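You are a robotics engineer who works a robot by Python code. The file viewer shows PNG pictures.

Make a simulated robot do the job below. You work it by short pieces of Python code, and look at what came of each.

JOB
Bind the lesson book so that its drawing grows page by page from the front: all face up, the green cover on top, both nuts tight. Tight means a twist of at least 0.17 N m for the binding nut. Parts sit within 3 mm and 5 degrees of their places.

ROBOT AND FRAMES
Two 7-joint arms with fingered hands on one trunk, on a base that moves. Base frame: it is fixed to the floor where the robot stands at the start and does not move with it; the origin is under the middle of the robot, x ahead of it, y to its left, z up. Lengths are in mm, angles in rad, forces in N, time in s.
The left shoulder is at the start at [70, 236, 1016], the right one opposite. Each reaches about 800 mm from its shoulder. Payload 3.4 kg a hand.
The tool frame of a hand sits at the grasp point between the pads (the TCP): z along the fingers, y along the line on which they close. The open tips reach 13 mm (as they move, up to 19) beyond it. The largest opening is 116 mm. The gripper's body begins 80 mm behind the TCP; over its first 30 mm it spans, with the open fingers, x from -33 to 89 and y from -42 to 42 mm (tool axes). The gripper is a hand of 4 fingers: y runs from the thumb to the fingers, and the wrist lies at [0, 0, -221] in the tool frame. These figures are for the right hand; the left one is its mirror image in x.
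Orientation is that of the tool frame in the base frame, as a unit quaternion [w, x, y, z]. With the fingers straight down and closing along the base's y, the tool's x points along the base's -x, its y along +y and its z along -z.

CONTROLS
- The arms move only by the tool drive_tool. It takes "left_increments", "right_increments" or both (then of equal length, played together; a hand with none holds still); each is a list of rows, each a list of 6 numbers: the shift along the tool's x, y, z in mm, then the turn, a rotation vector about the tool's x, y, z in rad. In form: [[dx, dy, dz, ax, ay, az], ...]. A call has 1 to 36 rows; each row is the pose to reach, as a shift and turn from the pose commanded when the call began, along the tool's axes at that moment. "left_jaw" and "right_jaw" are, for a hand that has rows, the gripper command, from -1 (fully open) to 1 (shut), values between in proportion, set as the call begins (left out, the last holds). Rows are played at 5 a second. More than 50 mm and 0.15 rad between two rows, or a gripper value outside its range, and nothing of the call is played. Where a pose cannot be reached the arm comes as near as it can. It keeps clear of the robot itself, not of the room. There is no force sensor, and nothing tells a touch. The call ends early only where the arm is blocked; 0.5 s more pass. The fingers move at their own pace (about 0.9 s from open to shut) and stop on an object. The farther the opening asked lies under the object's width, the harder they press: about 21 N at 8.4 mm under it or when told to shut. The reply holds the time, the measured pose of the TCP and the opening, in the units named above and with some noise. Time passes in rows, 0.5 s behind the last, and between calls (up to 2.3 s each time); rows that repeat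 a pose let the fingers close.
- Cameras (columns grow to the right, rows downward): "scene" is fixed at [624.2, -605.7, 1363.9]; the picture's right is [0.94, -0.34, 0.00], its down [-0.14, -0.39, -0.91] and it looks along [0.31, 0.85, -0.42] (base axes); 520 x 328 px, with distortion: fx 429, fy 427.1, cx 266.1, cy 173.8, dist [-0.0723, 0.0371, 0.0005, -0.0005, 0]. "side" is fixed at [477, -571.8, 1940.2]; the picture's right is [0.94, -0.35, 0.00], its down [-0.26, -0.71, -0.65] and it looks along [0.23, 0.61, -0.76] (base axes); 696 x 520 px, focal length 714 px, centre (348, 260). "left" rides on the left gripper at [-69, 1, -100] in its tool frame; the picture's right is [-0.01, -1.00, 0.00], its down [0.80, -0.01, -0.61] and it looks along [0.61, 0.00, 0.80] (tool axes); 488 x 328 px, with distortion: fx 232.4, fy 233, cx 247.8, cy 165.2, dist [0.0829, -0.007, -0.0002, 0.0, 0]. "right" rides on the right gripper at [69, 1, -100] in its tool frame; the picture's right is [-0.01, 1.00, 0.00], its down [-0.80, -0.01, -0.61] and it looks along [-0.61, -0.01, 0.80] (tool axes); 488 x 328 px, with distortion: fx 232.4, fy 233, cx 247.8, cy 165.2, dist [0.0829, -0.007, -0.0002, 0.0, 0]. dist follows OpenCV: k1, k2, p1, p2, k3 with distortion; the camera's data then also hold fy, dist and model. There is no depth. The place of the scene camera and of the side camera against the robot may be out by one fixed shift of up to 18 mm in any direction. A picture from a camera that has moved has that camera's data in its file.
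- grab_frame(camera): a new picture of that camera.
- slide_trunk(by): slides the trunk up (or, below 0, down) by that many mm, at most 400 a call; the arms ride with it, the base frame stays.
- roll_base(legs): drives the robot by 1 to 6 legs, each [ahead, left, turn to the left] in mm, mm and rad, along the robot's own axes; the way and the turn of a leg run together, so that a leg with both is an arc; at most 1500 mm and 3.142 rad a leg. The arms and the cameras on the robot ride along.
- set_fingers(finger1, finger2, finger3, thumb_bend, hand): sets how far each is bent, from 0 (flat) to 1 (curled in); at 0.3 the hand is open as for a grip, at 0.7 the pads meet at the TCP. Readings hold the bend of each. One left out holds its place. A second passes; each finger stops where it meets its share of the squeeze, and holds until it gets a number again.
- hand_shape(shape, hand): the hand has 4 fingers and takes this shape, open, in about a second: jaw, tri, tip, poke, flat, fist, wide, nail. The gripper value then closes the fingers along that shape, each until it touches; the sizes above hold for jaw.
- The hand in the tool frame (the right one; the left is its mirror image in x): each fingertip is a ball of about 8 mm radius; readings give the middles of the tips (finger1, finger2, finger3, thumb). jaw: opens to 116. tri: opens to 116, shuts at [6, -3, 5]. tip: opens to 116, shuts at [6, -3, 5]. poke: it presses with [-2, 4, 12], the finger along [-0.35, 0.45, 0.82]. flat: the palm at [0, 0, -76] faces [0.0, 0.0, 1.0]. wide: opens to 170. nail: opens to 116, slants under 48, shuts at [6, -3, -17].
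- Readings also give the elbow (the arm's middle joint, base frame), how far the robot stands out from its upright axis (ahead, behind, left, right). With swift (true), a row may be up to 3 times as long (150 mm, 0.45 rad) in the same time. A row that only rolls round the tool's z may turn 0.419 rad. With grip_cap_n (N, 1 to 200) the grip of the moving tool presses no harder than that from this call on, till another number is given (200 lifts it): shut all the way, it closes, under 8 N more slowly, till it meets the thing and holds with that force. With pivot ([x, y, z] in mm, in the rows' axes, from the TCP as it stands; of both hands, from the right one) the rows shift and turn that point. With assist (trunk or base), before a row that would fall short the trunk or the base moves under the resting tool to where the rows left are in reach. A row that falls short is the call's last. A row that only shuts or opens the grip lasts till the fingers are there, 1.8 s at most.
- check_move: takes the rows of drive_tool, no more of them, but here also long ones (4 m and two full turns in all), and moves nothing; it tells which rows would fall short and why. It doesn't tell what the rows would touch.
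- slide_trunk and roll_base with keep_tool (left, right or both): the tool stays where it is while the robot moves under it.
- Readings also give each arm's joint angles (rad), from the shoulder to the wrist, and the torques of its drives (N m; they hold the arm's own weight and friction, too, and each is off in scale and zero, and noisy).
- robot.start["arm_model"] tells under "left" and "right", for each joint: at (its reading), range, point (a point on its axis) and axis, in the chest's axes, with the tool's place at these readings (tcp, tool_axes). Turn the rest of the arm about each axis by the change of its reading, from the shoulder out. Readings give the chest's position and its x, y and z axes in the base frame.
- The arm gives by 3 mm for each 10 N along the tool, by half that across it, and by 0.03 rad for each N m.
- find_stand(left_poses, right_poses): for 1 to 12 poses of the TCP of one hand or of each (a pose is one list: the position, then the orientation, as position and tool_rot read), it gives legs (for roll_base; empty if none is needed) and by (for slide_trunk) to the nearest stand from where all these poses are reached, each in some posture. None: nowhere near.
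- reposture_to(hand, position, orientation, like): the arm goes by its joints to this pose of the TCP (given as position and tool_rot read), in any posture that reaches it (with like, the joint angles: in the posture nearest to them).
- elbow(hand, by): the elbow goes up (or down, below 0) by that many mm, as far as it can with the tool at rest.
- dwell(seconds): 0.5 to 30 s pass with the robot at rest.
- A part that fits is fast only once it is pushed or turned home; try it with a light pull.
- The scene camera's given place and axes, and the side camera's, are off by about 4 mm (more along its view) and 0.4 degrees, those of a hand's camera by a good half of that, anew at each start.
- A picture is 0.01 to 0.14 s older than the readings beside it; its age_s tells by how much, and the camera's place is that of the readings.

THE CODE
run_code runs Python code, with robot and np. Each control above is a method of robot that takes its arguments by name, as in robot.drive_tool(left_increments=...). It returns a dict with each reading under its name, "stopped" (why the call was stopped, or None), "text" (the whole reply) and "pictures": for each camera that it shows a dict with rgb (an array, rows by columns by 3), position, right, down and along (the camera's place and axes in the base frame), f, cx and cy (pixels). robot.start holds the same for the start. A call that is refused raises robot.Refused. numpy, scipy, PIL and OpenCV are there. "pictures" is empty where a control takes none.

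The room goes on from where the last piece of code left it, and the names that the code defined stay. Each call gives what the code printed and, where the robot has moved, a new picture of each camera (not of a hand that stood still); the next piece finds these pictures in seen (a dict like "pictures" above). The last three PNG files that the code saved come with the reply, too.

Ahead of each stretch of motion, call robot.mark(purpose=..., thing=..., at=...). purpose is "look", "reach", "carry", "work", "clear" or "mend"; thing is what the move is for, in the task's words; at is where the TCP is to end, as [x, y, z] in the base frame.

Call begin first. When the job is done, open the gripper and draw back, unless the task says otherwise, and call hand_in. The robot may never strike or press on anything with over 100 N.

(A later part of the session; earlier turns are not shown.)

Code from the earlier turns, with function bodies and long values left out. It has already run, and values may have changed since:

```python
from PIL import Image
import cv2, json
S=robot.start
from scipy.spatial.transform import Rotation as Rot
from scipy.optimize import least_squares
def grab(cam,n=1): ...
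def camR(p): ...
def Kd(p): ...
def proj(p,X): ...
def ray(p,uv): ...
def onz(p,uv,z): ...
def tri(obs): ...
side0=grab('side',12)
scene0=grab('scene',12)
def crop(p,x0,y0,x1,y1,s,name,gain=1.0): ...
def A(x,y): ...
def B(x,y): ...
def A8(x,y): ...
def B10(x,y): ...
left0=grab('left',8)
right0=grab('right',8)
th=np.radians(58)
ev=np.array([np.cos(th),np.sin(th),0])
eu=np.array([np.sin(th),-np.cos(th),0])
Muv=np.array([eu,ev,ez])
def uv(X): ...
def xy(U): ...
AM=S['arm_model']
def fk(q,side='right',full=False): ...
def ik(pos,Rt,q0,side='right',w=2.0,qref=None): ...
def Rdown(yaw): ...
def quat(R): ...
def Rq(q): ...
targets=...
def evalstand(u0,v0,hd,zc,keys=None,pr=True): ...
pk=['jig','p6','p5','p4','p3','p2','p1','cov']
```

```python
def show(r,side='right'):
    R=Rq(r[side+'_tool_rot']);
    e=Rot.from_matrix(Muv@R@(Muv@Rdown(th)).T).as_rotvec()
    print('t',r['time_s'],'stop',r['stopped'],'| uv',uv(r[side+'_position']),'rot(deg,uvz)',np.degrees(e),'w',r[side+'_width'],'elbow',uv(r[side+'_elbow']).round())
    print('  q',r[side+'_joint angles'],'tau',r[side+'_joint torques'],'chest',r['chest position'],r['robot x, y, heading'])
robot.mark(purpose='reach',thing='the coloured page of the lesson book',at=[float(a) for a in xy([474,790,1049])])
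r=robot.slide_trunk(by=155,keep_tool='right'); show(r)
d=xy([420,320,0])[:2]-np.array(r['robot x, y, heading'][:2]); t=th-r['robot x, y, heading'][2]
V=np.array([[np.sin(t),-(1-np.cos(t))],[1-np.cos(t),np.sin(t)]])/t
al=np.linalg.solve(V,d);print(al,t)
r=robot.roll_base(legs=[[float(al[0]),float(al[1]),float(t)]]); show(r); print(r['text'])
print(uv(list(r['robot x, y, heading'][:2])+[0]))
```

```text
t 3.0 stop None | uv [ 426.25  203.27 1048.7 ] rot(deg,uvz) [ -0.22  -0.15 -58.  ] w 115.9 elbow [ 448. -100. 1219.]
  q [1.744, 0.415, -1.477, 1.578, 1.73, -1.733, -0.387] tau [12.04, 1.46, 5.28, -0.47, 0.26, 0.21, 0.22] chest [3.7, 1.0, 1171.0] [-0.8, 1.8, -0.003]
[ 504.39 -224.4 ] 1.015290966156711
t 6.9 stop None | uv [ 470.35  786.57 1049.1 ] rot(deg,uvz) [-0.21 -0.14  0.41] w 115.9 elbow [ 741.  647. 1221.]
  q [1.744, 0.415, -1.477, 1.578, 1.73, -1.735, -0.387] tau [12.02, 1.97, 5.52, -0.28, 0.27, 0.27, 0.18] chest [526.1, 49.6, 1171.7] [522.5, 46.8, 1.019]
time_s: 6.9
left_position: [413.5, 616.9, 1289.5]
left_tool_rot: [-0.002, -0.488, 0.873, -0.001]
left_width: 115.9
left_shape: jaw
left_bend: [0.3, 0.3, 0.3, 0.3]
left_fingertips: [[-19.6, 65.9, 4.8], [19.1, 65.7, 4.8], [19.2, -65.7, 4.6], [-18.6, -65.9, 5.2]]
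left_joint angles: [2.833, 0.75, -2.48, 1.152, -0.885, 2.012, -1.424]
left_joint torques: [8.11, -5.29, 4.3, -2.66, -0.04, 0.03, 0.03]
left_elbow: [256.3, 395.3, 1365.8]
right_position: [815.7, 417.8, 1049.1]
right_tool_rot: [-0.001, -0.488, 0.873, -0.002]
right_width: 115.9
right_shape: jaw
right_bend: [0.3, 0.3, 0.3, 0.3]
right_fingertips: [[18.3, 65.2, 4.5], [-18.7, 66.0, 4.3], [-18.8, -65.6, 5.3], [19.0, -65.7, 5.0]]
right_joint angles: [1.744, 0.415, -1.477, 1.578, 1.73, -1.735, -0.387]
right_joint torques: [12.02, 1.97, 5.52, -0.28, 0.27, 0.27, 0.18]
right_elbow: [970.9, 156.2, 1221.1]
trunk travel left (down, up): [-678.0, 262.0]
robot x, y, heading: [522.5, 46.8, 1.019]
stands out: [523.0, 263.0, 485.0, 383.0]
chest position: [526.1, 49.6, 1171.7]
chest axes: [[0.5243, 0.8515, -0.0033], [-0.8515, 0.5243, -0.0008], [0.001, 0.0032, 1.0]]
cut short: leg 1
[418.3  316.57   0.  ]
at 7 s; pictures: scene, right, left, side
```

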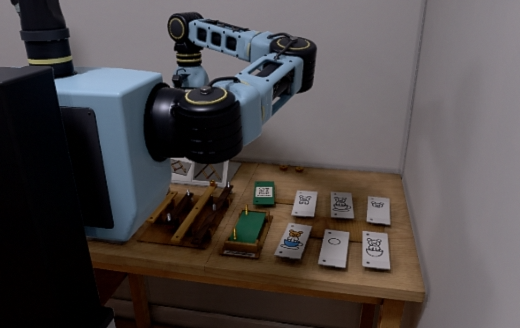

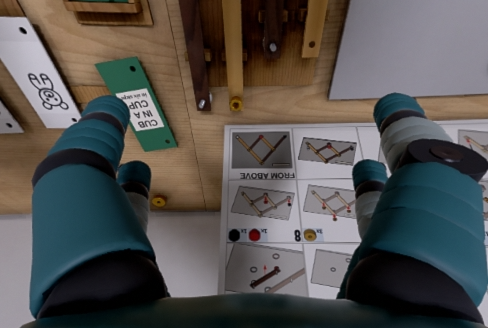

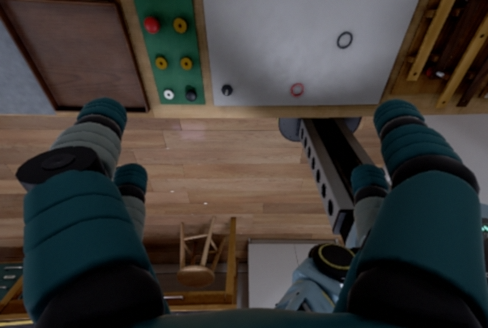

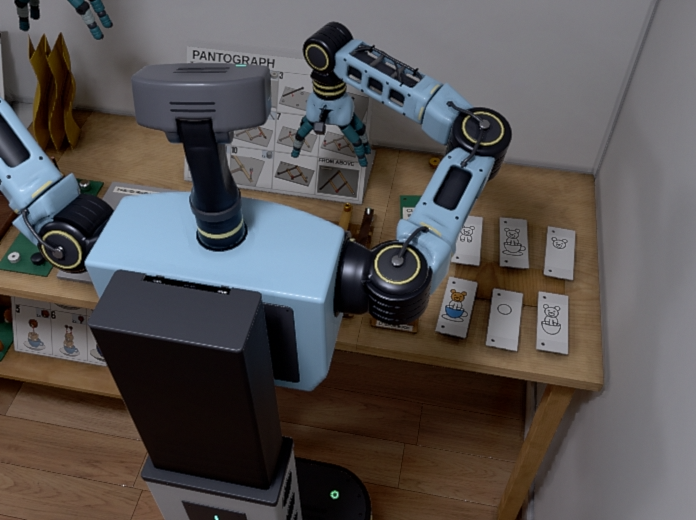

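```python
from scipy.spatial.transform import Slerp
last=r
cmd={'p':np.array(r['right_position'],float),'R':Rq(r['right_tool_rot'])}
LOG=[]
def RY(deg,tu=0,tv=0):
    # hand down, yawed deg (ccw) from the table's v axis; optional tilts about u and v
    return Rot.from_rotvec(eu*np.radians(tu)+ev*np.radians(tv)).as_matrix()@Rdown(th+np.radians(deg))
def rows_from(poses):
    out=[]
    for p,R in poses:
        out.append([float(a) for a in np.r_[cmd['R'].T@(p-cmd['p']),Rot.from_matrix(cmd['R'].T@R).as_rotvec()]])
    return out
def mkpath(wps,step=40,astep=0.12,ease=True,blend=0):
    # wps: list of (uvz,R); even steps along the polyline, corners rounded by blend mm, slower at both ends
    P=[cmd['p']]+[xy(w[0]) for w in wps];Rs=[cmd['R']]+[w[1] for w in wps]
    L=[max(np.linalg.norm(P[i+1]-P[i])/step,Rot.from_matrix(Rs[i].T@Rs[i+1]).magnitude()/astep,1e-6) for i in range(len(wps))]
    s=np.r_[0,np.cumsum(L)];sl=Slerp(s,Rot.from_matrix(np.array(Rs)));P=np.array(P)
    tot=s[-1]
    if ease and tot>1.5:
        n=int(np.ceil(tot+1));w=np.ones(n);w[0]=.55;w[-1]=.45
    else:
        n=int(np.ceil(tot-1e-6));n=max(n,1);w=np.ones(n)
    ss=np.clip(np.cumsum(w)/w.sum()*tot,0,tot)
    def pos(t): return np.array([np.interp(t,s,P[:,k]) for k in range(3)])
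    out=[]
    for t in ss:
        b=min(blend/step,t,tot-t)
        p=np.mean([pos(x) for x in np.linspace(t-b,t+b,9)],0)
        out.append((p,sl(t).as_matrix()))
    return out
def play(poses,jaw=None,cap=None,quiet=False,**kw):
    global last
    a=dict(right_increments=rows_from(poses),**kw)
    if jaw is not None:a['right_jaw']=float(jaw)
    if cap is not None:a['grip_cap_n']=cap
    r=robot.drive_tool(**a);last=r
    cmd['p'],cmd['R']=poses[-1][0].copy(),poses[-1][1].copy()
    LOG.append((cmd['p'].copy(),cmd['R'].copy(),{k:v for k,v in r.items() if k!='pictures'}))
    if not quiet: rep(r)
    return r
def rep(r):
    R=Rq(r['right_tool_rot']);e=Muv@Rot.from_matrix(R@cmd['R'].T).as_rotvec()
    extra=[l for l in r['text'].split('\n') if not any(l.startswith(k) for k in ('time_s','left_','right_','trunk','robot x','stands','chest'))]
    print('t',r['time_s'],'stop',r['stopped'],extra,'| uvz',uv(r['right_position']),'err',uv(r['right_position'])-uv(cmd['p']),'rerr',np.degrees(e),'w',r['right_width'],'elbow',uv(r['right_elbow']).round())
    print('    q',r['right_joint angles'],'tau',r['right_joint torques'],'chest z',r['chest position'][2])
def go(wps,jaw=None,cap=None,quiet=False,**kw): return play(mkpath(wps,**kw),jaw,cap,quiet)
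def jw(w): return 1-2*w/116.
def hview(p,name,s=2.5,gain=1.3,box=None):
    a=np.clip(p['rgb'].astype(float)*gain,0,255).astype(np.uint8)
    crop(a,*(box or (0,0,488,328)),s,name)
H={}
H['0']=grab('right',6)
robot.mark(purpose='reach',thing='the coloured page of the lesson book',at=[float(a) for a in xy([742,643,824])])
r=go([((590,630,950),RY(0))])
H['A']=grab('right',8);hview(H['A'],'a.png')
print({k:v for k,v in H['A'].items() if k[:3]!='rgb'})
```

```text
t 9.7 stop None ["right joints allow a turn about the tool's z of: [3.142, -2.793]"] | uvz [588.06 631.6  950.8 ] err [-1.94  1.6   0.8 ] rerr [ 0.04 -0.16 -0.1 ] w 115.9 elbow [ 883.  547. 1173.]
    q [1.602, 1.075, -1.578, 2.456, 1.595, -1.574, -0.182] tau [7.51, 1.91, 3.91, 0.38, 0.34, 0.21, 0.2] chest z 1167.2
{'position': array([ 795.4,  165.9, 1051.1]), 'right': array([-0.84,  0.54, -0.  ]), 'down': array([0.43, 0.67, 0.61]), 'along': array([ 0.33,  0.51, -0.8 ]), 'f': 232.4, 'cx': 247.8, 'cy': 165.2, 'fy': 233.0, 'dist': array([ 0.08, -0.01, -0.  ,  0.  ,  0.  ]), 'model': 'radial', 'age_s': 0.024}
at 10 s; pictures: scene, right, side, a.png
```

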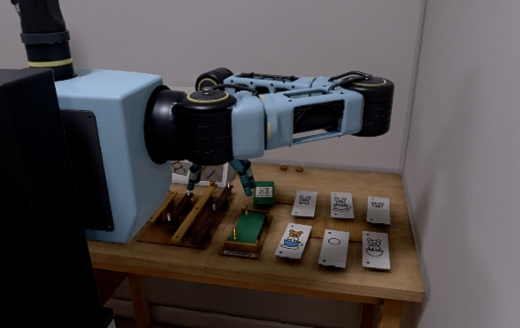

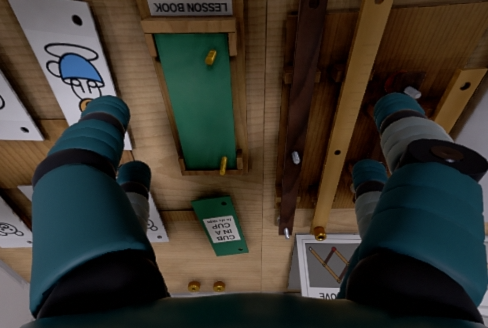

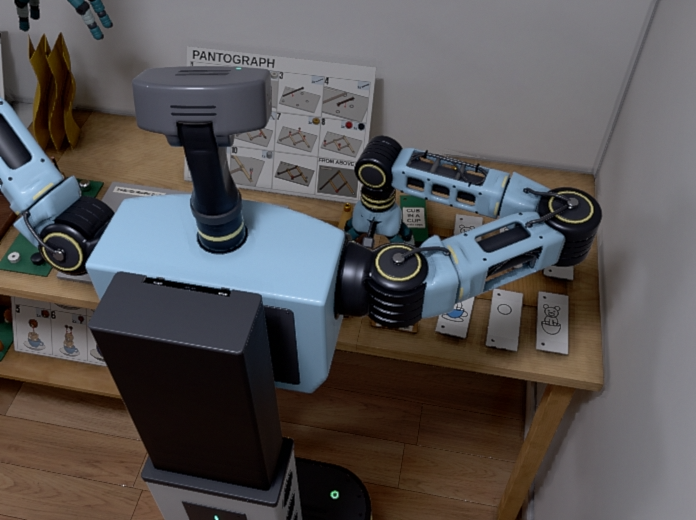

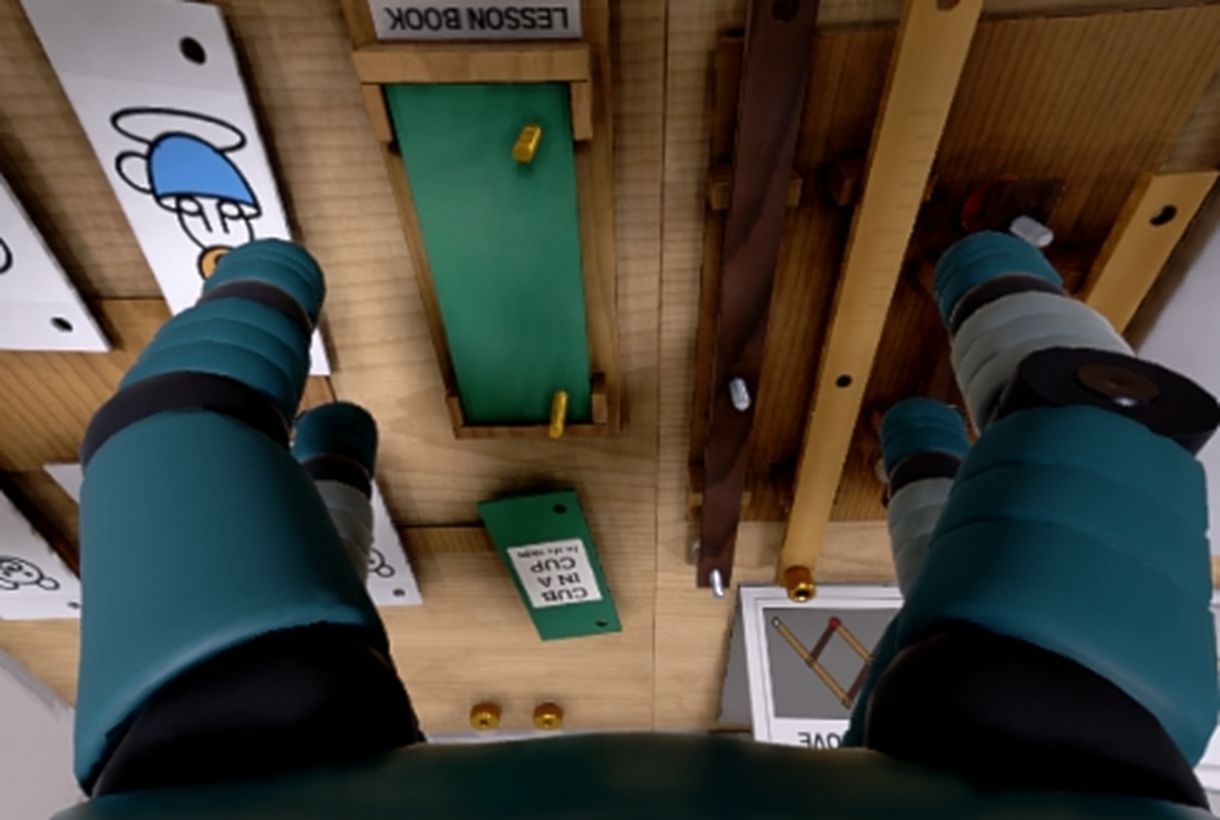

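```python
r=go([((645,635,885),RY(0))])
H['B']=grab('right',8);hview(H['B'],'a.png')
hview(H['B'],'b.png',s=6,box=(170,0,340,200),gain=1.6)
```

```text
t 11.1 stop None ["right joints allow a turn about the tool's z of: [3.316, -2.618]"] | uvz [646.48 635.67 886.8 ] err [1.48 0.67 1.8 ] rerr [-0.06 -0.1  -0.1 ] w 115.9 elbow [ 913.  490. 1153.]
    q [1.452, 1.304, -1.691, 2.445, 1.368, -1.445, -0.407] tau [5.36, 1.56, 3.57, 1.55, 0.13, 0.23, 0.21] chest z 1167.2
at 11 s; pictures: scene, right, side, a.png, b.png
```

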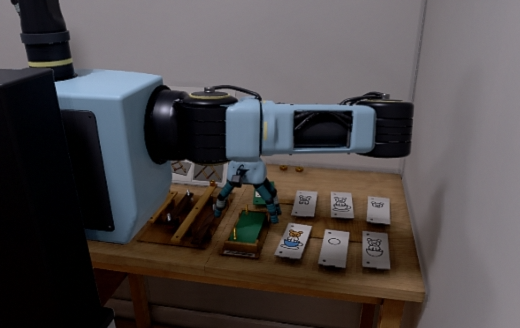

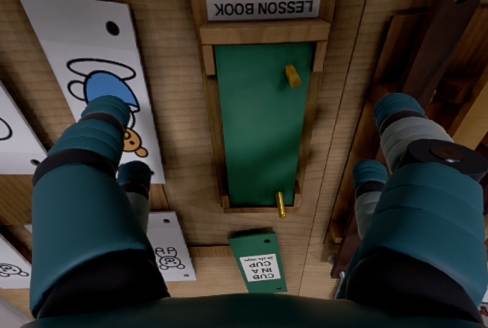

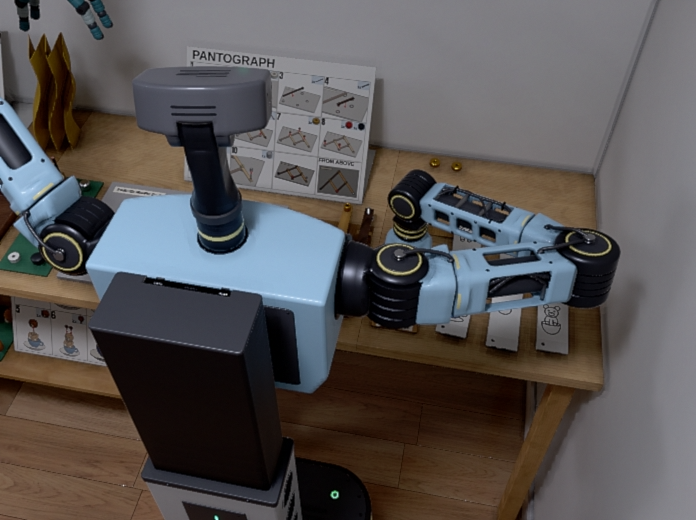

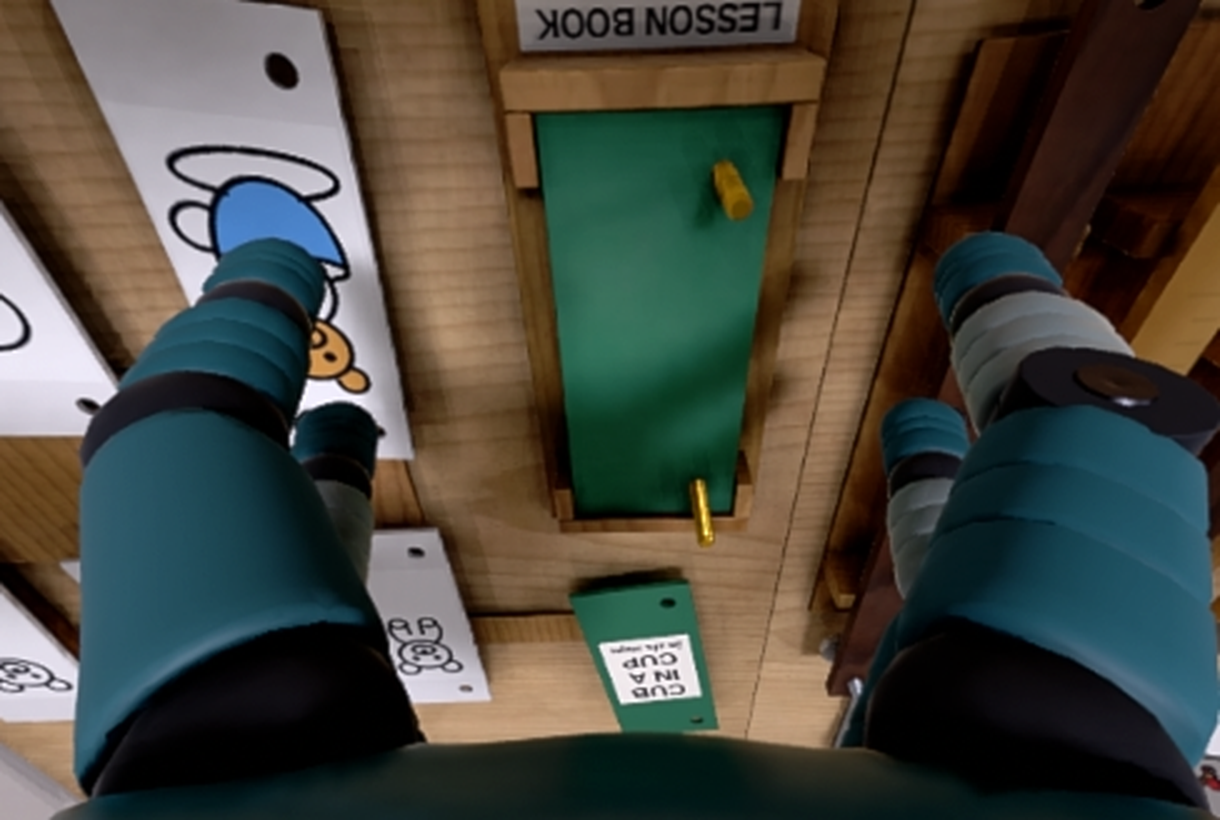

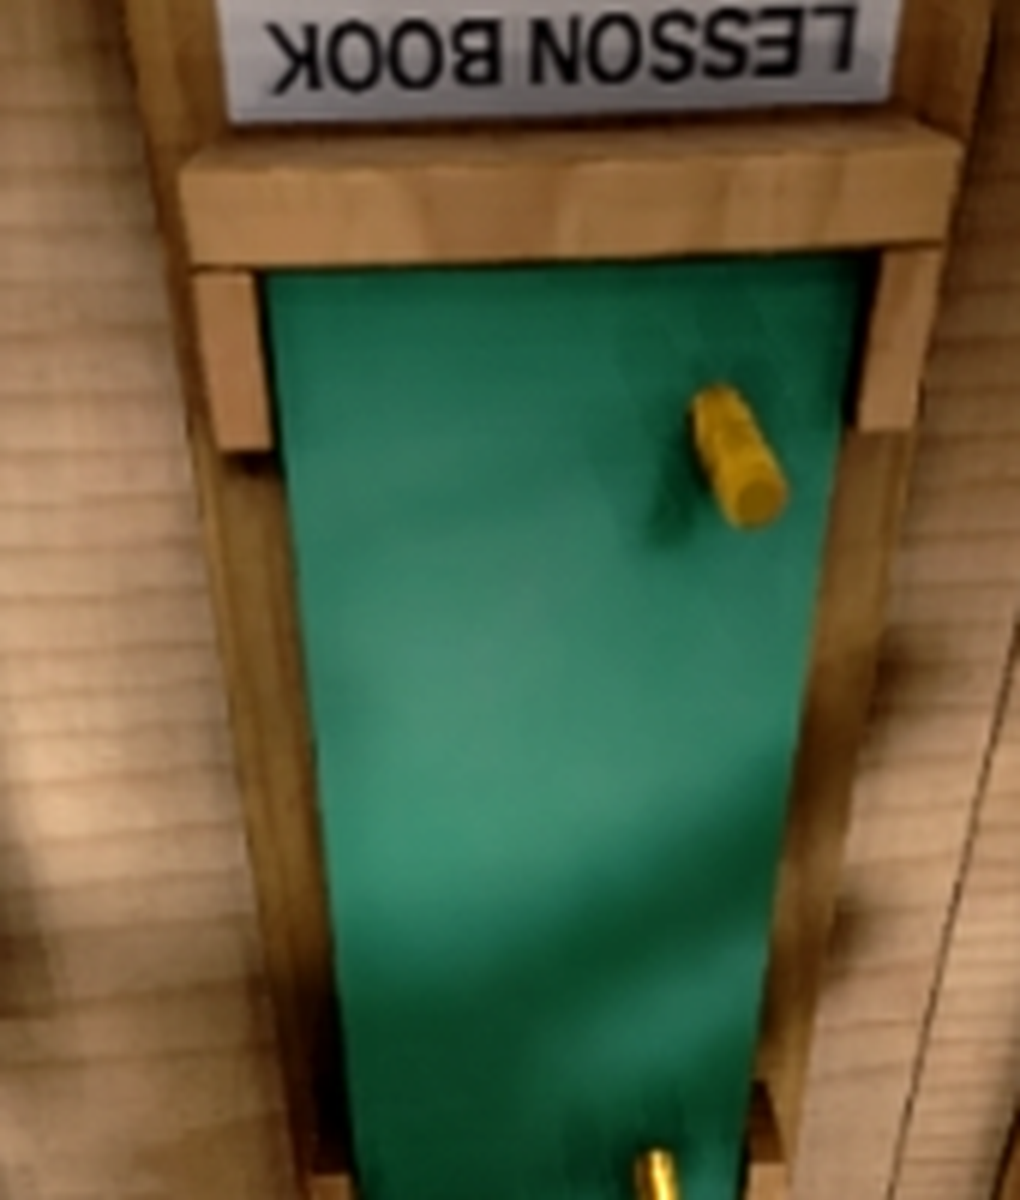

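```python
def P25(x,y): return (x/2.5-.5,y/2.5-.5)
pp={'postN_top':((523,157),(739,208)),'postN_bot':((530,132),(724,171)),'postF_top':((556,432),(707,540)),'postF_bot':((561,397),(698,485)),
'p6_hN':((193,51),(282,71)),'p6_FL':((329,374),(413,459)),'fenceNR':((353,52),(501,68)),'fenceNL':((588,47),(825,58)),
'cov_hN':((559,509),(668,602)),'cov_hF':((601,623),(697,719)),'cov_NL':((574,490),(688,583)),'cov_NR':((478,504),(571,596)),'p3_hF':((399,593),(466,688)),'p3_FL':((421,603),(491,700)),'p1_hF':((62,324),(88,405)),'fenceFR':((455,437),(560,531)),'fenceFL':((606,436),(746,529)),'labelR':((378,38),(520,52)),'labelL':((581,36),(797,42))}
for k,(a,b) in pp.items():
    X,e=tri([(H['A'],P25(*a)),(H['B'],P25(*b))]);print(k,uv(X),np.round(e,2))
for n in 'AB': print(uv(H[n]['position']),Muv@camR(H[n]).T)
```

```text
postN_top [618.57 610.66 852.29] [0.36 0.36]
postN_bot [618.96 608.66 829.2 ] [0.14 0.14]
postF_top [617.08 721.87 854.26] [0.04 0.04]
postF_bot [617.19 722.66 826.87] [0.09 0.09]
p6_hN [730.63 589.55 813.31] [0.15 0.15]
p6_FL [725.67 714.22 819.48] [0.28 0.28]
fenceNR [673.71 586.84 825.06] [0.41 0.41]
fenceNL [597.88 585.35 826.8 ] [0.13 0.13]
cov_hN [625.06 806.44 819.44] [0.05 0.05]
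cov_hF [604.43 916.38 819.86] [0.1 0.1]
cov_NL [616.   792.72 818.63] [0.34 0.34]
cov_NR [671.24 804.09 817.28] [0.09 0.09]
p3_hF [733.7  883.36 817.93] [0.07 0.07]
p3_FL [720.01 889.27 821.61] [0.18 0.18]
p1_hF [831.38 691.13 814.97] [0.53 0.53]
fenceFR [671.29 745.74 828.39] [0.3 0.3]
fenceFL [596.48 745.77 828.21] [0.01 0.01]
labelR [671.68 585.4  804.98] [0.06 0.06]
labelL [600.91 583.84 810.81] [0.02 0.02]
[ 586.62  562.19 1051.1 ] [[-1.    0.01  0.01]
 [ 0.01  0.79  0.61]
 [-0.    0.61 -0.79]]
[645.2  566.01 987.8 ] [[-1.    0.01  0.01]
 [ 0.01  0.8   0.61]
 [ 0.    0.61 -0.8 ]]
at 11 s; pictures: none, as the robot has not moved
```

```python
ps=[robot.grab_frame(camera='right')['pictures']['right'] for i in range(4)]
print([p['position'] for p in ps],[p['along'].tolist() for p in ps])
r=go([((700,640,882),RY(-2)),((750,645,858),RY(-4))],jaw=jw(86),blend=20)
H['C']=grab('right',8);hview(H['C'],'a.png')
```

```text
[array([847.1, 138.1, 987.8]), array([847.1, 138.1, 987.8]), array([847.1, 138.1, 987.8]), array([847.1, 138.1, 987.8])] [[0.3254, 0.5103, -0.7961], [0.3254, 0.5103, -0.7961], [0.3254, 0.5103, -0.7961], [0.3254, 0.5103, -0.7961]]
t 13.1 stop None ["right joints allow a turn about the tool's z of: [3.665, -2.269]"] | uvz [750.59 644.37 857.4 ] err [ 0.59 -0.63 -0.6 ] rerr [-0.06 -0.1   0.  ] w 85.7 elbow [ 930.  410. 1158.]
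    q [1.374, 1.602, -1.705, 2.321, 1.344, -1.325, -0.745] tau [3.8, 2.18, 4.11, 1.0, 0.18, 0.27, 0.19] chest z 1168.0
at 13 s; pictures: scene, right, side, a.png
```

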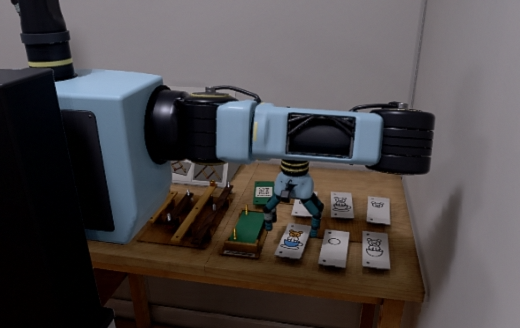

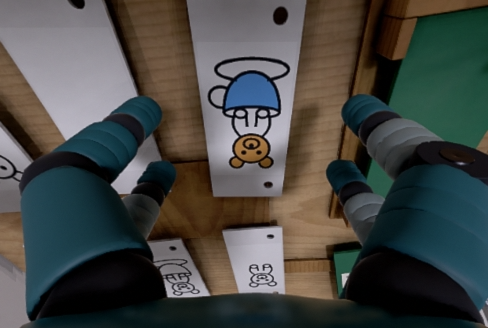

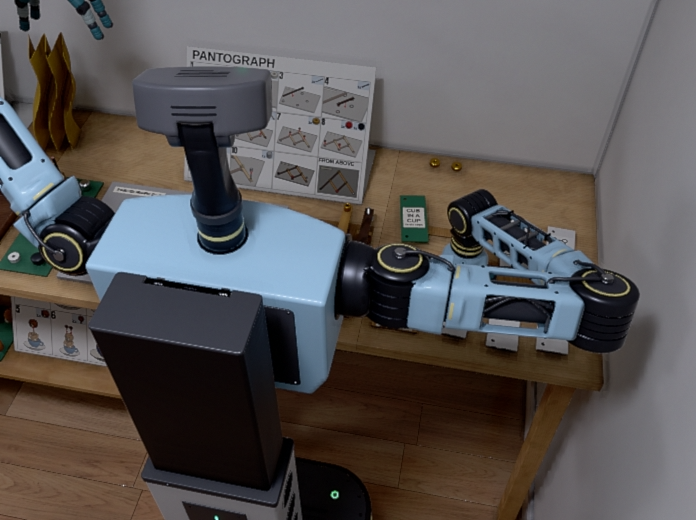

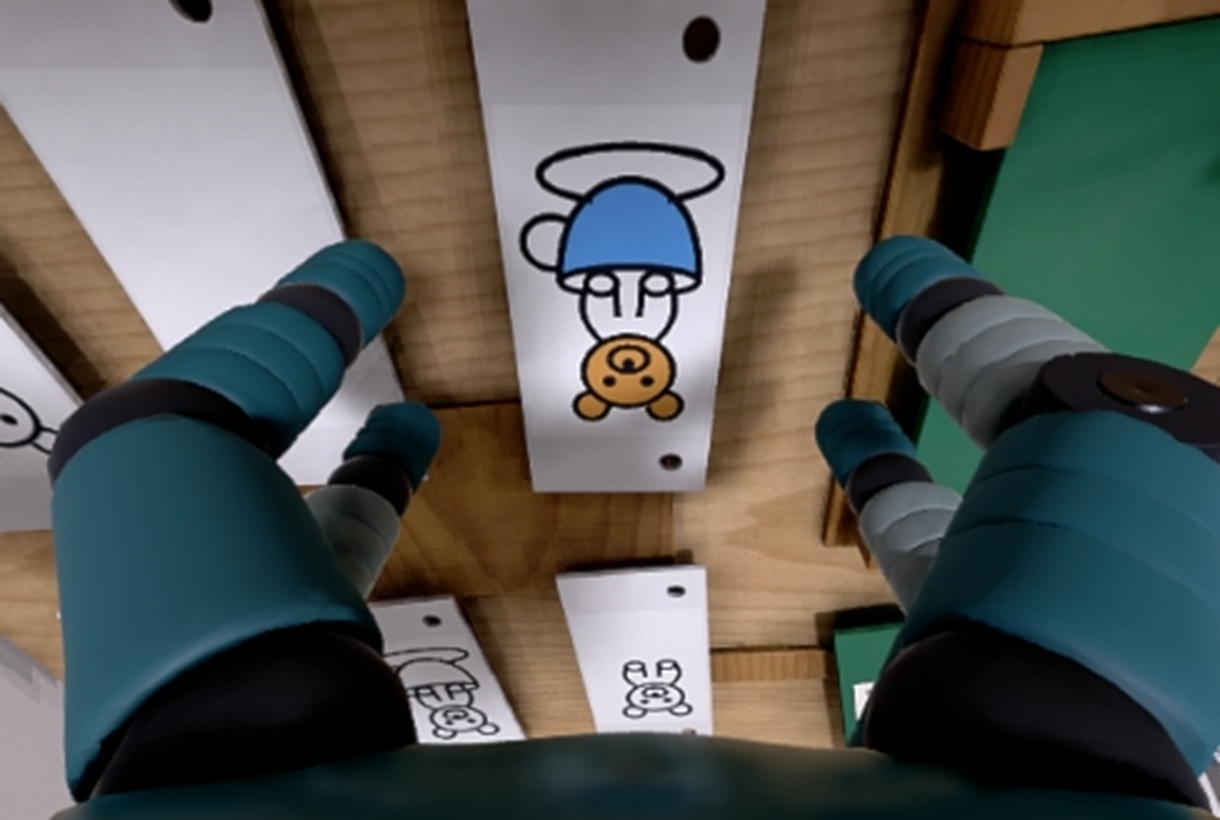

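```python
def tile(items,name,s=12,gain=1.4,cols=4):
    ims=[]
    for p,c,hw in items:
        a=p['rgb'] if isinstance(p,dict) else p
        x0=int(round(c[0]))-hw;y0=int(round(c[1]))-hw
        im=Image.fromarray(np.clip(a.astype(float)*gain,0,255).astype(np.uint8)).crop((x0,y0,x0+2*hw,y0+2*hw))
        ims.append(im.resize((2*items[0][2]*s,)*2,Image.BICUBIC));print('tile origin',x0,y0,'scale',items[0][2]*s/hw)
    w=ims[0].width;rows=(len(ims)+cols-1)//cols
    o=Image.new('RGB',(w*min(cols,len(ims)),w*rows))
    for i,im in enumerate(ims):o.paste(im,((i%cols)*w,(i//cols)*w))
    o.save(name)
tile([(H['C'],(280,16),16),(H['C'],(270,186),16),(H['C'],(228,232),16),(H['C'],(272,236),16),(H['B'],(293,76),16),(H['B'],(281,205),16),(H['A'],(211,58),16),(H['A'],(223,165),16)],'a.png',s=10)
tile([(H['A'],(206,286),24),(H['0'],(160,202),24),(H['C'],(135,90),24),(H['C'],(350,225),24)],'b.png',s=10,cols=2,gain=1.6)
```

```text
tile origin 264 0 scale 10.0
tile origin 254 170 scale 10.0
tile origin 212 216 scale 10.0
tile origin 256 220 scale 10.0
tile origin 277 60 scale 10.0
tile origin 265 189 scale 10.0
tile origin 195 42 scale 10.0
tile origin 207 149 scale 10.0
tile origin 182 262 scale 10.0
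tile origin 136 178 scale 10.0
tile origin 111 66 scale 10.0
tile origin 326 201 scale 10.0
at 13 s; pictures: a.png, b.png
```

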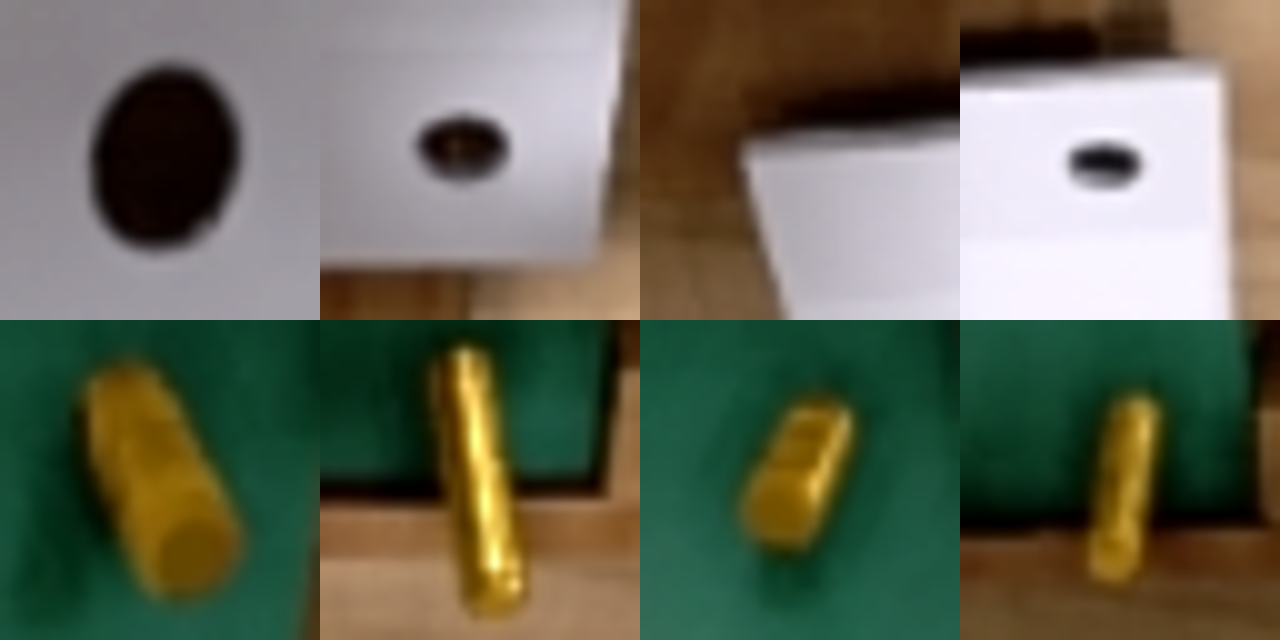

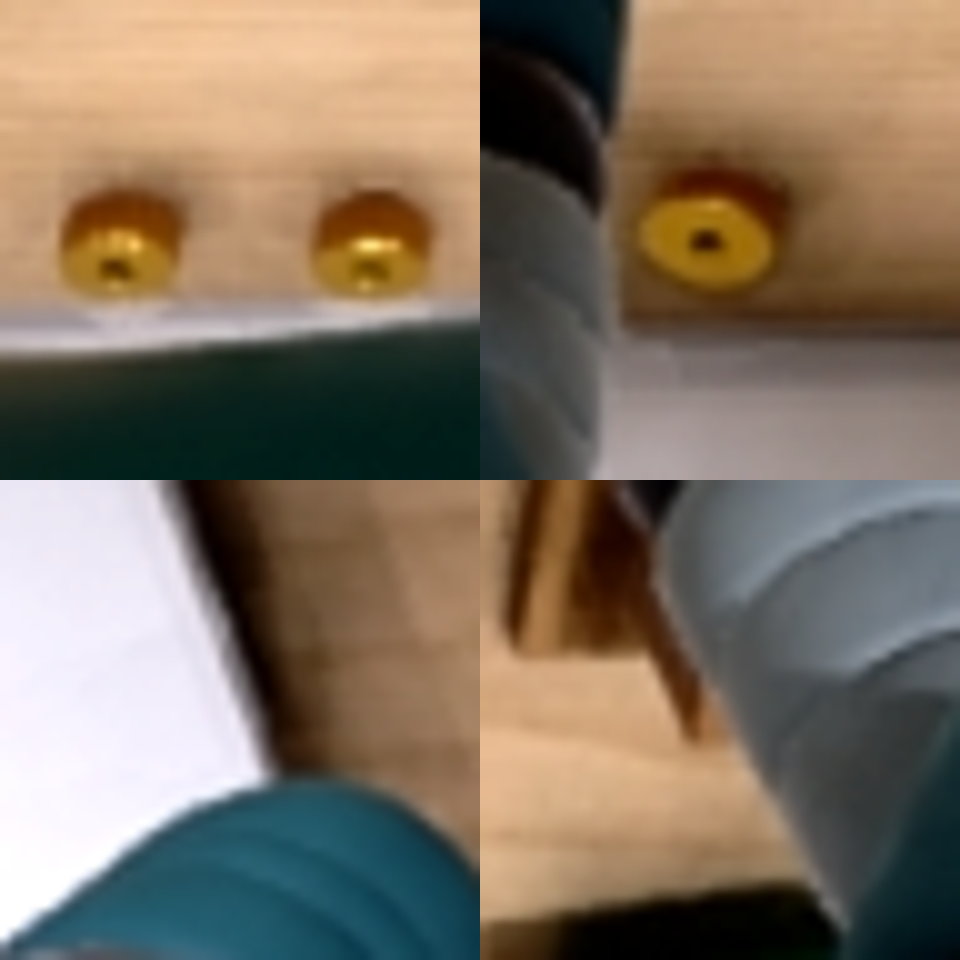

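```python
from scipy.ndimage import map_coordinates,gaussian_filter,label
def gray(p): return p['rgbf']@np.array([.3,.45,.25])
def blob(p,c,hw=9,ch=None):
    g=gray(p) if ch is None else p['rgbf'][...,ch]
    c=np.array(c,float)
    for it in range(2):
        xs=np.arange(-hw,hw+.01,.25);X,Y=np.meshgrid(c[0]+xs,c[1]+xs)
        w=map_coordinates(g,[Y,X],order=3,mode='nearest')
        bg=np.percentile(w,65);n=len(xs)//2
        lo=w[n-10:n+11,n-10:n+11].min()
        m=w<(bg+lo)/2;L,_=label(m);sub=w[n-10:n+11,n-10:n+11];i,j=np.unravel_index(sub.argmin(),sub.shape)
        from scipy.ndimage import binary_fill_holes
        m=binary_fill_holes(L==L[n-10+i,n-10+j]);c=np.array([X[m].mean(),Y[m].mean()])
    return c,np.sqrt(m.sum()/16/np.pi)
def corner(p,c,w=3):
    g=gray(p).astype(np.float32);q=np.array([[c]],np.float32)
    cv2.cornerSubPix(g,q,(w,w),(-1,-1),(3,50,1e-3));return q[0,0].astype(float)
OB={}
def add(n,v,c): OB.setdefault(n,{})[v]=np.array(c,float)
for n,v,c,hw in [('p6_hN','A',P25(193,51),10),('p6_hN','B',P25(282,71),12),('p6_hN','C',P25(701,39),13),('p6_hF','C',P25(671,461),8),
 ('p3_hN','B',P25(416,552),6),('p3_hN','C',P25(676,591),7),('p3_hN','0',(22,29),7),('p3_hF','A',P25(399,593),4),('p3_hF','B',P25(466,688),4),
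 ('cov_hN','A',P25(559,509),5),('cov_hN','B',P25(668,602),5),('cov_hN','0',(132,68),6),('cov_hF','A',P25(601,623),4),('cov_hF','B',P25(697,719),4),('cov_hF','0',(168,141),4),
 ('p1_hF','A',P25(62,324),7),('p5_hN','C',P25(432,621),6)]:
    cc,rr=blob(H[v],c,hw);add(n,v,cc);print(n,v,np.array(c),cc,round(rr,2))
for n,v,c in [('p6_FL','A',P25(329,374)),('p6_FL','B',P25(413,459)),('p6_FL','C',P25(704,490)),('p6_FR','C',P25(533,491)),('p3_FL','A',P25(421,603)),('p3_FL','B',P25(491,700)),('p3_NL','B',P25(437,529)),('p3_NL','C',P25(705,567)),('labelR','A',P25(378,38)),('labelR','B',P25(520,52)),('labelL','A',P25(581,36)),('labelL','B',P25(797,42)),('p1_FL','A',P25(108,351)),('p1_FL','C',P25(428,480))]:
    cc=corner(H[v],c);print(n,v,np.array(c),cc)
    if n!='p1_FL': add(n,v,cc)
add('postN_top','B',(277+18.6-.5,60+(552-320)/10-.5));add('postN_top','A',(195+(778-640)/10-.5,42+(518-320)/10-.5))
add('postF_top','B',(265+(496-320)/10-.5,189+(595-320)/10-.5));add('postF_top','A',(207+(1113-960)/10-.5,149+(564-320)/10-.5))
def adj(p,d):
    # d: shift(3) and turn(3) in the camera's own axes
    R=camR(p);Rn=Rot.from_rotvec(d[3:]).as_matrix()@R
    q=dict(p);q['position']=p['position']+R.T@d[:3];q['right'],q['down'],q['along']=Rn;return q
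def BA(OB,views,sig=.25):
    names=[n for n in OB if sum(v in views for v in OB[n])>1]
    X0=np.array([tri([(H[v],c) for v,c in OB[n].items() if v in views])[0] for n in names])
    def f(x):
        g=x[:6];dv=x[6:6+6*len(views)].reshape(-1,6);X=x[6+6*len(views):].reshape(-1,3)
        cs={v:adj(H[v],g+dv[i]) for i,v in enumerate(views)}
        r=[(proj(cs[v],X[i])[0]-c)/sig for i,n in enumerate(names) for v,c in OB[n].items() if v in views]
        return np.r_[np.concatenate(r),g[:3]/1.5,g[3:]/.003,(dv[:,:3]/.3).ravel(),(dv[:,3:]/.0015).ravel()]
    s=least_squares(f,np.r_[np.zeros(6+6*len(views)),X0.ravel()],loss='soft_l1',x_scale='jac')
    X=s.x[6+6*len(views):].reshape(-1,3);print('mount',s.x[:3],np.degrees(s.x[3:6]),'cost',s.cost)
    for i,v in enumerate(views):print(v,s.x[6+6*i:9+6*i],np.degrees(s.x[9+6*i:12+6*i]))
    for n,x,x0 in zip(names,X,X0):print(n,uv(x),uv(x0))
    return s,dict(zip(names,X))
sol,XX=BA(OB,['0','A','B','C'])
```

```text
p6_hN A [76.7 19.9] [76.62 19.72] 4.83
p6_hN B [112.3  27.9] [112.06  27.93] 6.61
p6_hN C [279.9  15.1] [279.94  15.28] 8.18
p6_hF C [267.9 183.9] [267.76 184.28] 3.55
p3_hN B [165.9 220.3] [166.08 220.44] 2.24
p3_hN C [269.9 235.9] [270.12 235.84] 2.43
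p3_hN 0 [22 29] [22.51 30.13] 3.03
p3_hF A [159.1 236.7] [159.09 236.52] 1.72
p3_hF B [185.9 274.7] [186.01 274.9 ] 1.72
cov_hN A [223.1 203.1] [223.36 203.08] 2.06
cov_hN B [266.7 240.3] [266.75 240.71] 2.24
cov_hN 0 [132  68] [132.23  68.27] 2.7
cov_hF A [239.9 248.7] [240.02 249.17] 1.37
cov_hF B [278.3 287.1] [278.68 288.02] 1.35
cov_hF 0 [168 141] [167.04 141.06] 1.89
p1_hF A [ 24.3 129.1] [ 24.41 129.24] 2.8
p5_hN C [172.3 247.9] [172.43 247.86] 2.5
p6_FL A [131.1 149.1] [131.54 149.37]
p6_FL B [164.7 183.1] [163.87 183.43]
p6_FL C [281.1 195.5] [281.1 195.5]
p6_FR C [212.7 195.9] [212.98 196.17]
p3_FL A [167.9 240.7] [168.73 239.44]
p3_FL B [195.9 279.5] [196.17 279.35]
p3_NL B [174.3 211.1] [174.41 211.15]
p3_NL C [281.5 226.3] [281.51 226.78]
labelR A [150.7  14.7] [151.4  15.4]
labelR B [207.5  20.3] [208.42  20.23]
labelL A [231.9  13.9] [231.63  14.64]
labelL B [318.3  16.3] [316.75  16.49]
p1_FL A [ 42.7 139.9] [ 43.38 139.19]
p1_FL C [170.7 191.5] [168.54 190.4 ]
mount [-0.3  -0.11 -0.1 ] [0.04 0.03 0.06] cost 14.497869465740983
0 [ 0.02 -0.03  0.04] [-0.   -0.03 -0.03]
A [ 0.    0.04 -0.44] [0.06 0.04 0.04]
B [-0.14  0.19  0.46] [ 0.01  0.03 -0.01]
C [ 0.09 -0.21 -0.05] [-0.06 -0.03  0.02]
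p6_hN [729.72 589.37 816.78] [729.38 589.45 815.74]
p3_hN [738.21 771.08 817.55] [737.83 771.09 817.53]
p3_hF [734.26 883.51 818.63] [732.73 880.87 819.47]
cov_hN [625.58 808.75 818.46] [625.   808.45 818.22]
cov_hF [604.47 919.92 819.57] [604.01 919.63 819.24]
p6_FL [727.81 716.39 817.8 ] [727.45 716.86 817.  ]
p3_FL [719.08 885.27 823.72] [718.07 884.79 823.11]
p3_NL [727.   758.99 816.25] [726.77 759.39 815.76]
labelR [671.48 585.68 806.97] [671.01 585.57 805.55]
labelL [602.1  584.56 808.68] [601.3  584.34 808.54]
postN_top [619.45 610.14 853.6 ] [618.71 610.01 853.28]
postF_top [617.88 723.32 853.92] [617.22 722.7  854.18]
at 13 s; pictures: none, as the robot has not moved
```

```python
PG=dict(W=58.,L=138.,hx=-16.5,hs=113.,hr=4.,t=2.)
def pageT(x):
    # x: u,v,z(top),yaw,tilt_u,tilt_v (deg)
    R=Muv.T@Rot.from_rotvec(np.radians([x[4],x[5],0])).as_matrix()@Rot.from_euler('z',np.radians(x[3])).as_matrix()
    return xy(x[:3]),R
def ppts(x,loc):
    c,R=pageT(x);return c+np.atleast_2d(loc)@R.T
def edge_model(G):
    # (kind, parameter) samples
    E=[]
    for t in np.linspace(-.47,.47,48):E+=[('L',t),('R',t)]
    for t in np.linspace(-.42,.42,14):E+=[('N',t),('F',t)]
    for a in np.linspace(0,2*np.pi,24,endpoint=False):E+=[('hN',a),('hF',a)]
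    return E
def eloc(E,G,x=None,cam=None):
    P=[];N=[]
    for k,t in E:
        if k=='L':p,n=(-G['W']/2,t*G['L']),(-1,0)
        elif k=='R':p,n=(G['W']/2,t*G['L']),(1,0)
        elif k=='N':p,n=(t*G['W'],-G['L']/2),(0,-1)
        elif k=='F':p,n=(t*G['W'],G['L']/2),(0,1)
        else:
            sg=-1 if k=='hN' else 1
            p,n=(G['hx']+G['hr']*np.cos(t),sg*G['hs']/2+G['hr']*np.sin(t)),(-np.cos(t),-np.sin(t))
        P.append((*p,0));N.append((*n,0))
    P=np.array(P,float);N=np.array(N,float)
    vis=np.zeros(len(P),bool)
    if cam is not None:
        c,R=pageT(x);cl=R.T@(cam['position']-c)
        vis=((cl-P)*N).sum(1)>0     # the wall under this edge is seen
    return P,N,vis
def fingermask(p):
    a=p['rgbf'];r,g,b=a[...,0],a[...,1],a[...,2]
    m=(b>r*1.35+4)&(b>g*.88)&(b<g*1.35)
    m=cv2.morphologyEx(m.astype(np.uint8),cv2.MORPH_OPEN,np.ones((3,3),np.uint8))
    return cv2.dilate(m,np.ones((7,7),np.uint8))>0
def find_edges(p,x,G,rng,green=False,skip=(),usewall=True):
    E=[e for e in edge_model(G) if e[0] not in skip];P,N,vis=eloc(E,G,x,p)
    Tn=np.c_[-N[:,1],N[:,0],N[:,2]]
    P2=P.copy();P2[vis,2]-=G['t']
    a=proj(p,ppts(x,P2));tt=proj(p,ppts(x,P2+Tn*.3))-a;b=proj(p,ppts(x,P2+N*.3))-a
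    n=np.c_[-tt[:,1],tt[:,0]];n/=np.linalg.norm(n,axis=1)[:,None];n*=np.sign((n*b).sum(1))[:,None]
    im=p['rgbf'];g=gaussian_filter(im[...,2] if not green else im[...,1]-im[...,0],.5);fm=fingermask(p);out=[]
    h,w=g.shape
    for i,e in enumerate(E):
        if vis[i] and (e[0][0]=='h' or not usewall): continue
        rr=min(rng,3) if e[0][0]=='h' else rng
        s=np.arange(-rr,rr+.01,.2);q=a[i]+s[:,None]*n[i]
        if q[:,0].min()<1 or q[:,1].min()<1 or q[:,0].max()>w-2 or q[:,1].max()>min(h-2,290): continue
        if fm[int(round(a[i,1])),int(round(a[i,0]))]: continue
        v=map_coordinates(g,[q[:,1],q[:,0]],order=3,prefilter=False);d=-np.gradient(v,.2);j=d.argmax()
        if j<2 or j>len(s)-3 or d[j]<(4 if green else 7): continue
        o=.5*(d[j-1]-d[j+1])/(d[j-1]-2*d[j]+d[j+1]-1e-9)
        out.append((e,a[i]+(s[j]+o*.2)*n[i],n[i],vis[i]))
    return out
def eres(p,x,G,ed):
    P,N,_=eloc([e[0] for e in ed],G);P[[e[3] for e in ed],2]-=G['t']
    return ((proj(p,ppts(x,P))-np.array([e[1] for e in ed]))*np.array([e[2] for e in ed])).sum(1)
def fitpage(views,x0,free=(0,1,3),gfree=(),G=None,rngs=(8,4,2.5,2),green=False,skip=(),prior=None,pr=True,usewall=True):
    G=dict(G or PG);x=np.array(x0,float);free=list(free)
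    for rng in rngs:
        eds=[find_edges(p,x,G,rng,green,skip,usewall) for p in views]
        def un(z):
            xx=x.copy();xx[free]=z[:len(free)];GG=dict(G);GG.update(zip(gfree,z[len(free):]));return xx,GG
        def f(z):
            xx,GG=un(z);r=[eres(p,xx,GG,e) for p,e in zip(views,eds) if e]
            if prior is not None:r.append(.2*(xx-prior[0])/prior[1])
            return np.concatenate(r)
        s=least_squares(f,np.r_[x[free],[G[k] for k in gfree]],loss='cauchy',f_scale=max(.25,rng/6));x,G=un(s.x)
    if pr:
        print('page',x,{k:round(G[k],2) for k in gfree},'med res %.2f'%np.median(abs(s.fun)))
        for p,e in zip(views,eds):
            r=eres(p,x,G,e);ks=np.array([a[0][0] for a in e]);print('   ',{k:(int((ks==k).sum()),round(float(np.median(r[ks==k])),2)) for k in sorted(set(ks))})
    return x,G,eds
def overlay(p,name,x=None,G=None,pts=(),ed=None,s=3,box=(0,0,488,328),gain=1.3,lines=()):
    a=np.clip(p['rgb'].astype(float)*gain,0,255).astype(np.uint8)[box[1]:box[3],box[0]:box[2]]
    im=cv2.resize(a,None,fx=s,fy=s,interpolation=cv2.INTER_CUBIC)
    def T(q): return tuple(int(round(v)) for v in (np.array(q)-box[:2]+.5)*s-.5)
    if x is not None:
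        G=G or PG;P,_,_=eloc(edge_model(G),G)
        for q in proj(p,ppts(x,P)):cv2.circle(im,T(q),1,(255,0,0),-1)
    for e in ed or []:cv2.circle(im,T(e[1]),1,(255,255,0),-1)
    for X in pts:cv2.circle(im,T(proj(p,X)[0]),1,(255,0,255),-1)
    Image.fromarray(im).save(name)
x6,G6,ed=fitpage([H['C']],[750,645,818,-4,0,0],gfree=('W','L','hx','hs','hr'))
x6,G6,ed=fitpage([H['A'],H['B'],H['C']],x6,G=G6,free=(0,1,2,3),gfree=('W','L','hx','hs','hr','t'),rngs=(3,2,2))
overlay(H['C'],'a.png',x6,G6,ed=ed[2],box=(150,0,340,220),s=5)
overlay(H['B'],'b.png',x6,G6,ed=ed[1],box=(0,0,200,220),s=5)
```

```text
page [750.94 645.38 818.    -4.52   0.     0.  ] {'W': np.float64(57.89), 'L': np.float64(140.35), 'hx': np.float64(-16.94), 'hs': np.float64(114.09), 'hr': np.float64(3.67)} med res 0.06
    {np.str_('F'): (14, -0.04), np.str_('L'): (46, 0.01), np.str_('R'): (46, -0.02), np.str_('hF'): (12, 0.01), np.str_('hN'): (10, 0.0)}
page [751.05 646.41 814.69  -4.5    0.     0.  ] {'W': np.float64(59.24), 'L': np.float64(144.81), 'hx': np.float64(-17.04), 'hs': np.float64(116.73), 'hr': np.float64(3.24), 't': np.float64(-0.92)} med res 0.18
    {np.str_('L'): (34, -0.25), np.str_('R'): (36, 0.18), np.str_('hN'): (11, 0.07)}
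    {np.str_('F'): (3, 1.19), np.str_('L'): (48, 0.2), np.str_('R'): (25, -0.75), np.str_('hF'): (5, -0.03), np.str_('hN'): (12, 0.0)}
    {np.str_('F'): (14, -0.06), np.str_('L'): (46, 0.0), np.str_('R'): (46, 0.0), np.str_('hF'): (12, -0.0), np.str_('hN'): (11, -0.07)}
at 13 s; pictures: a.png, b.png
```

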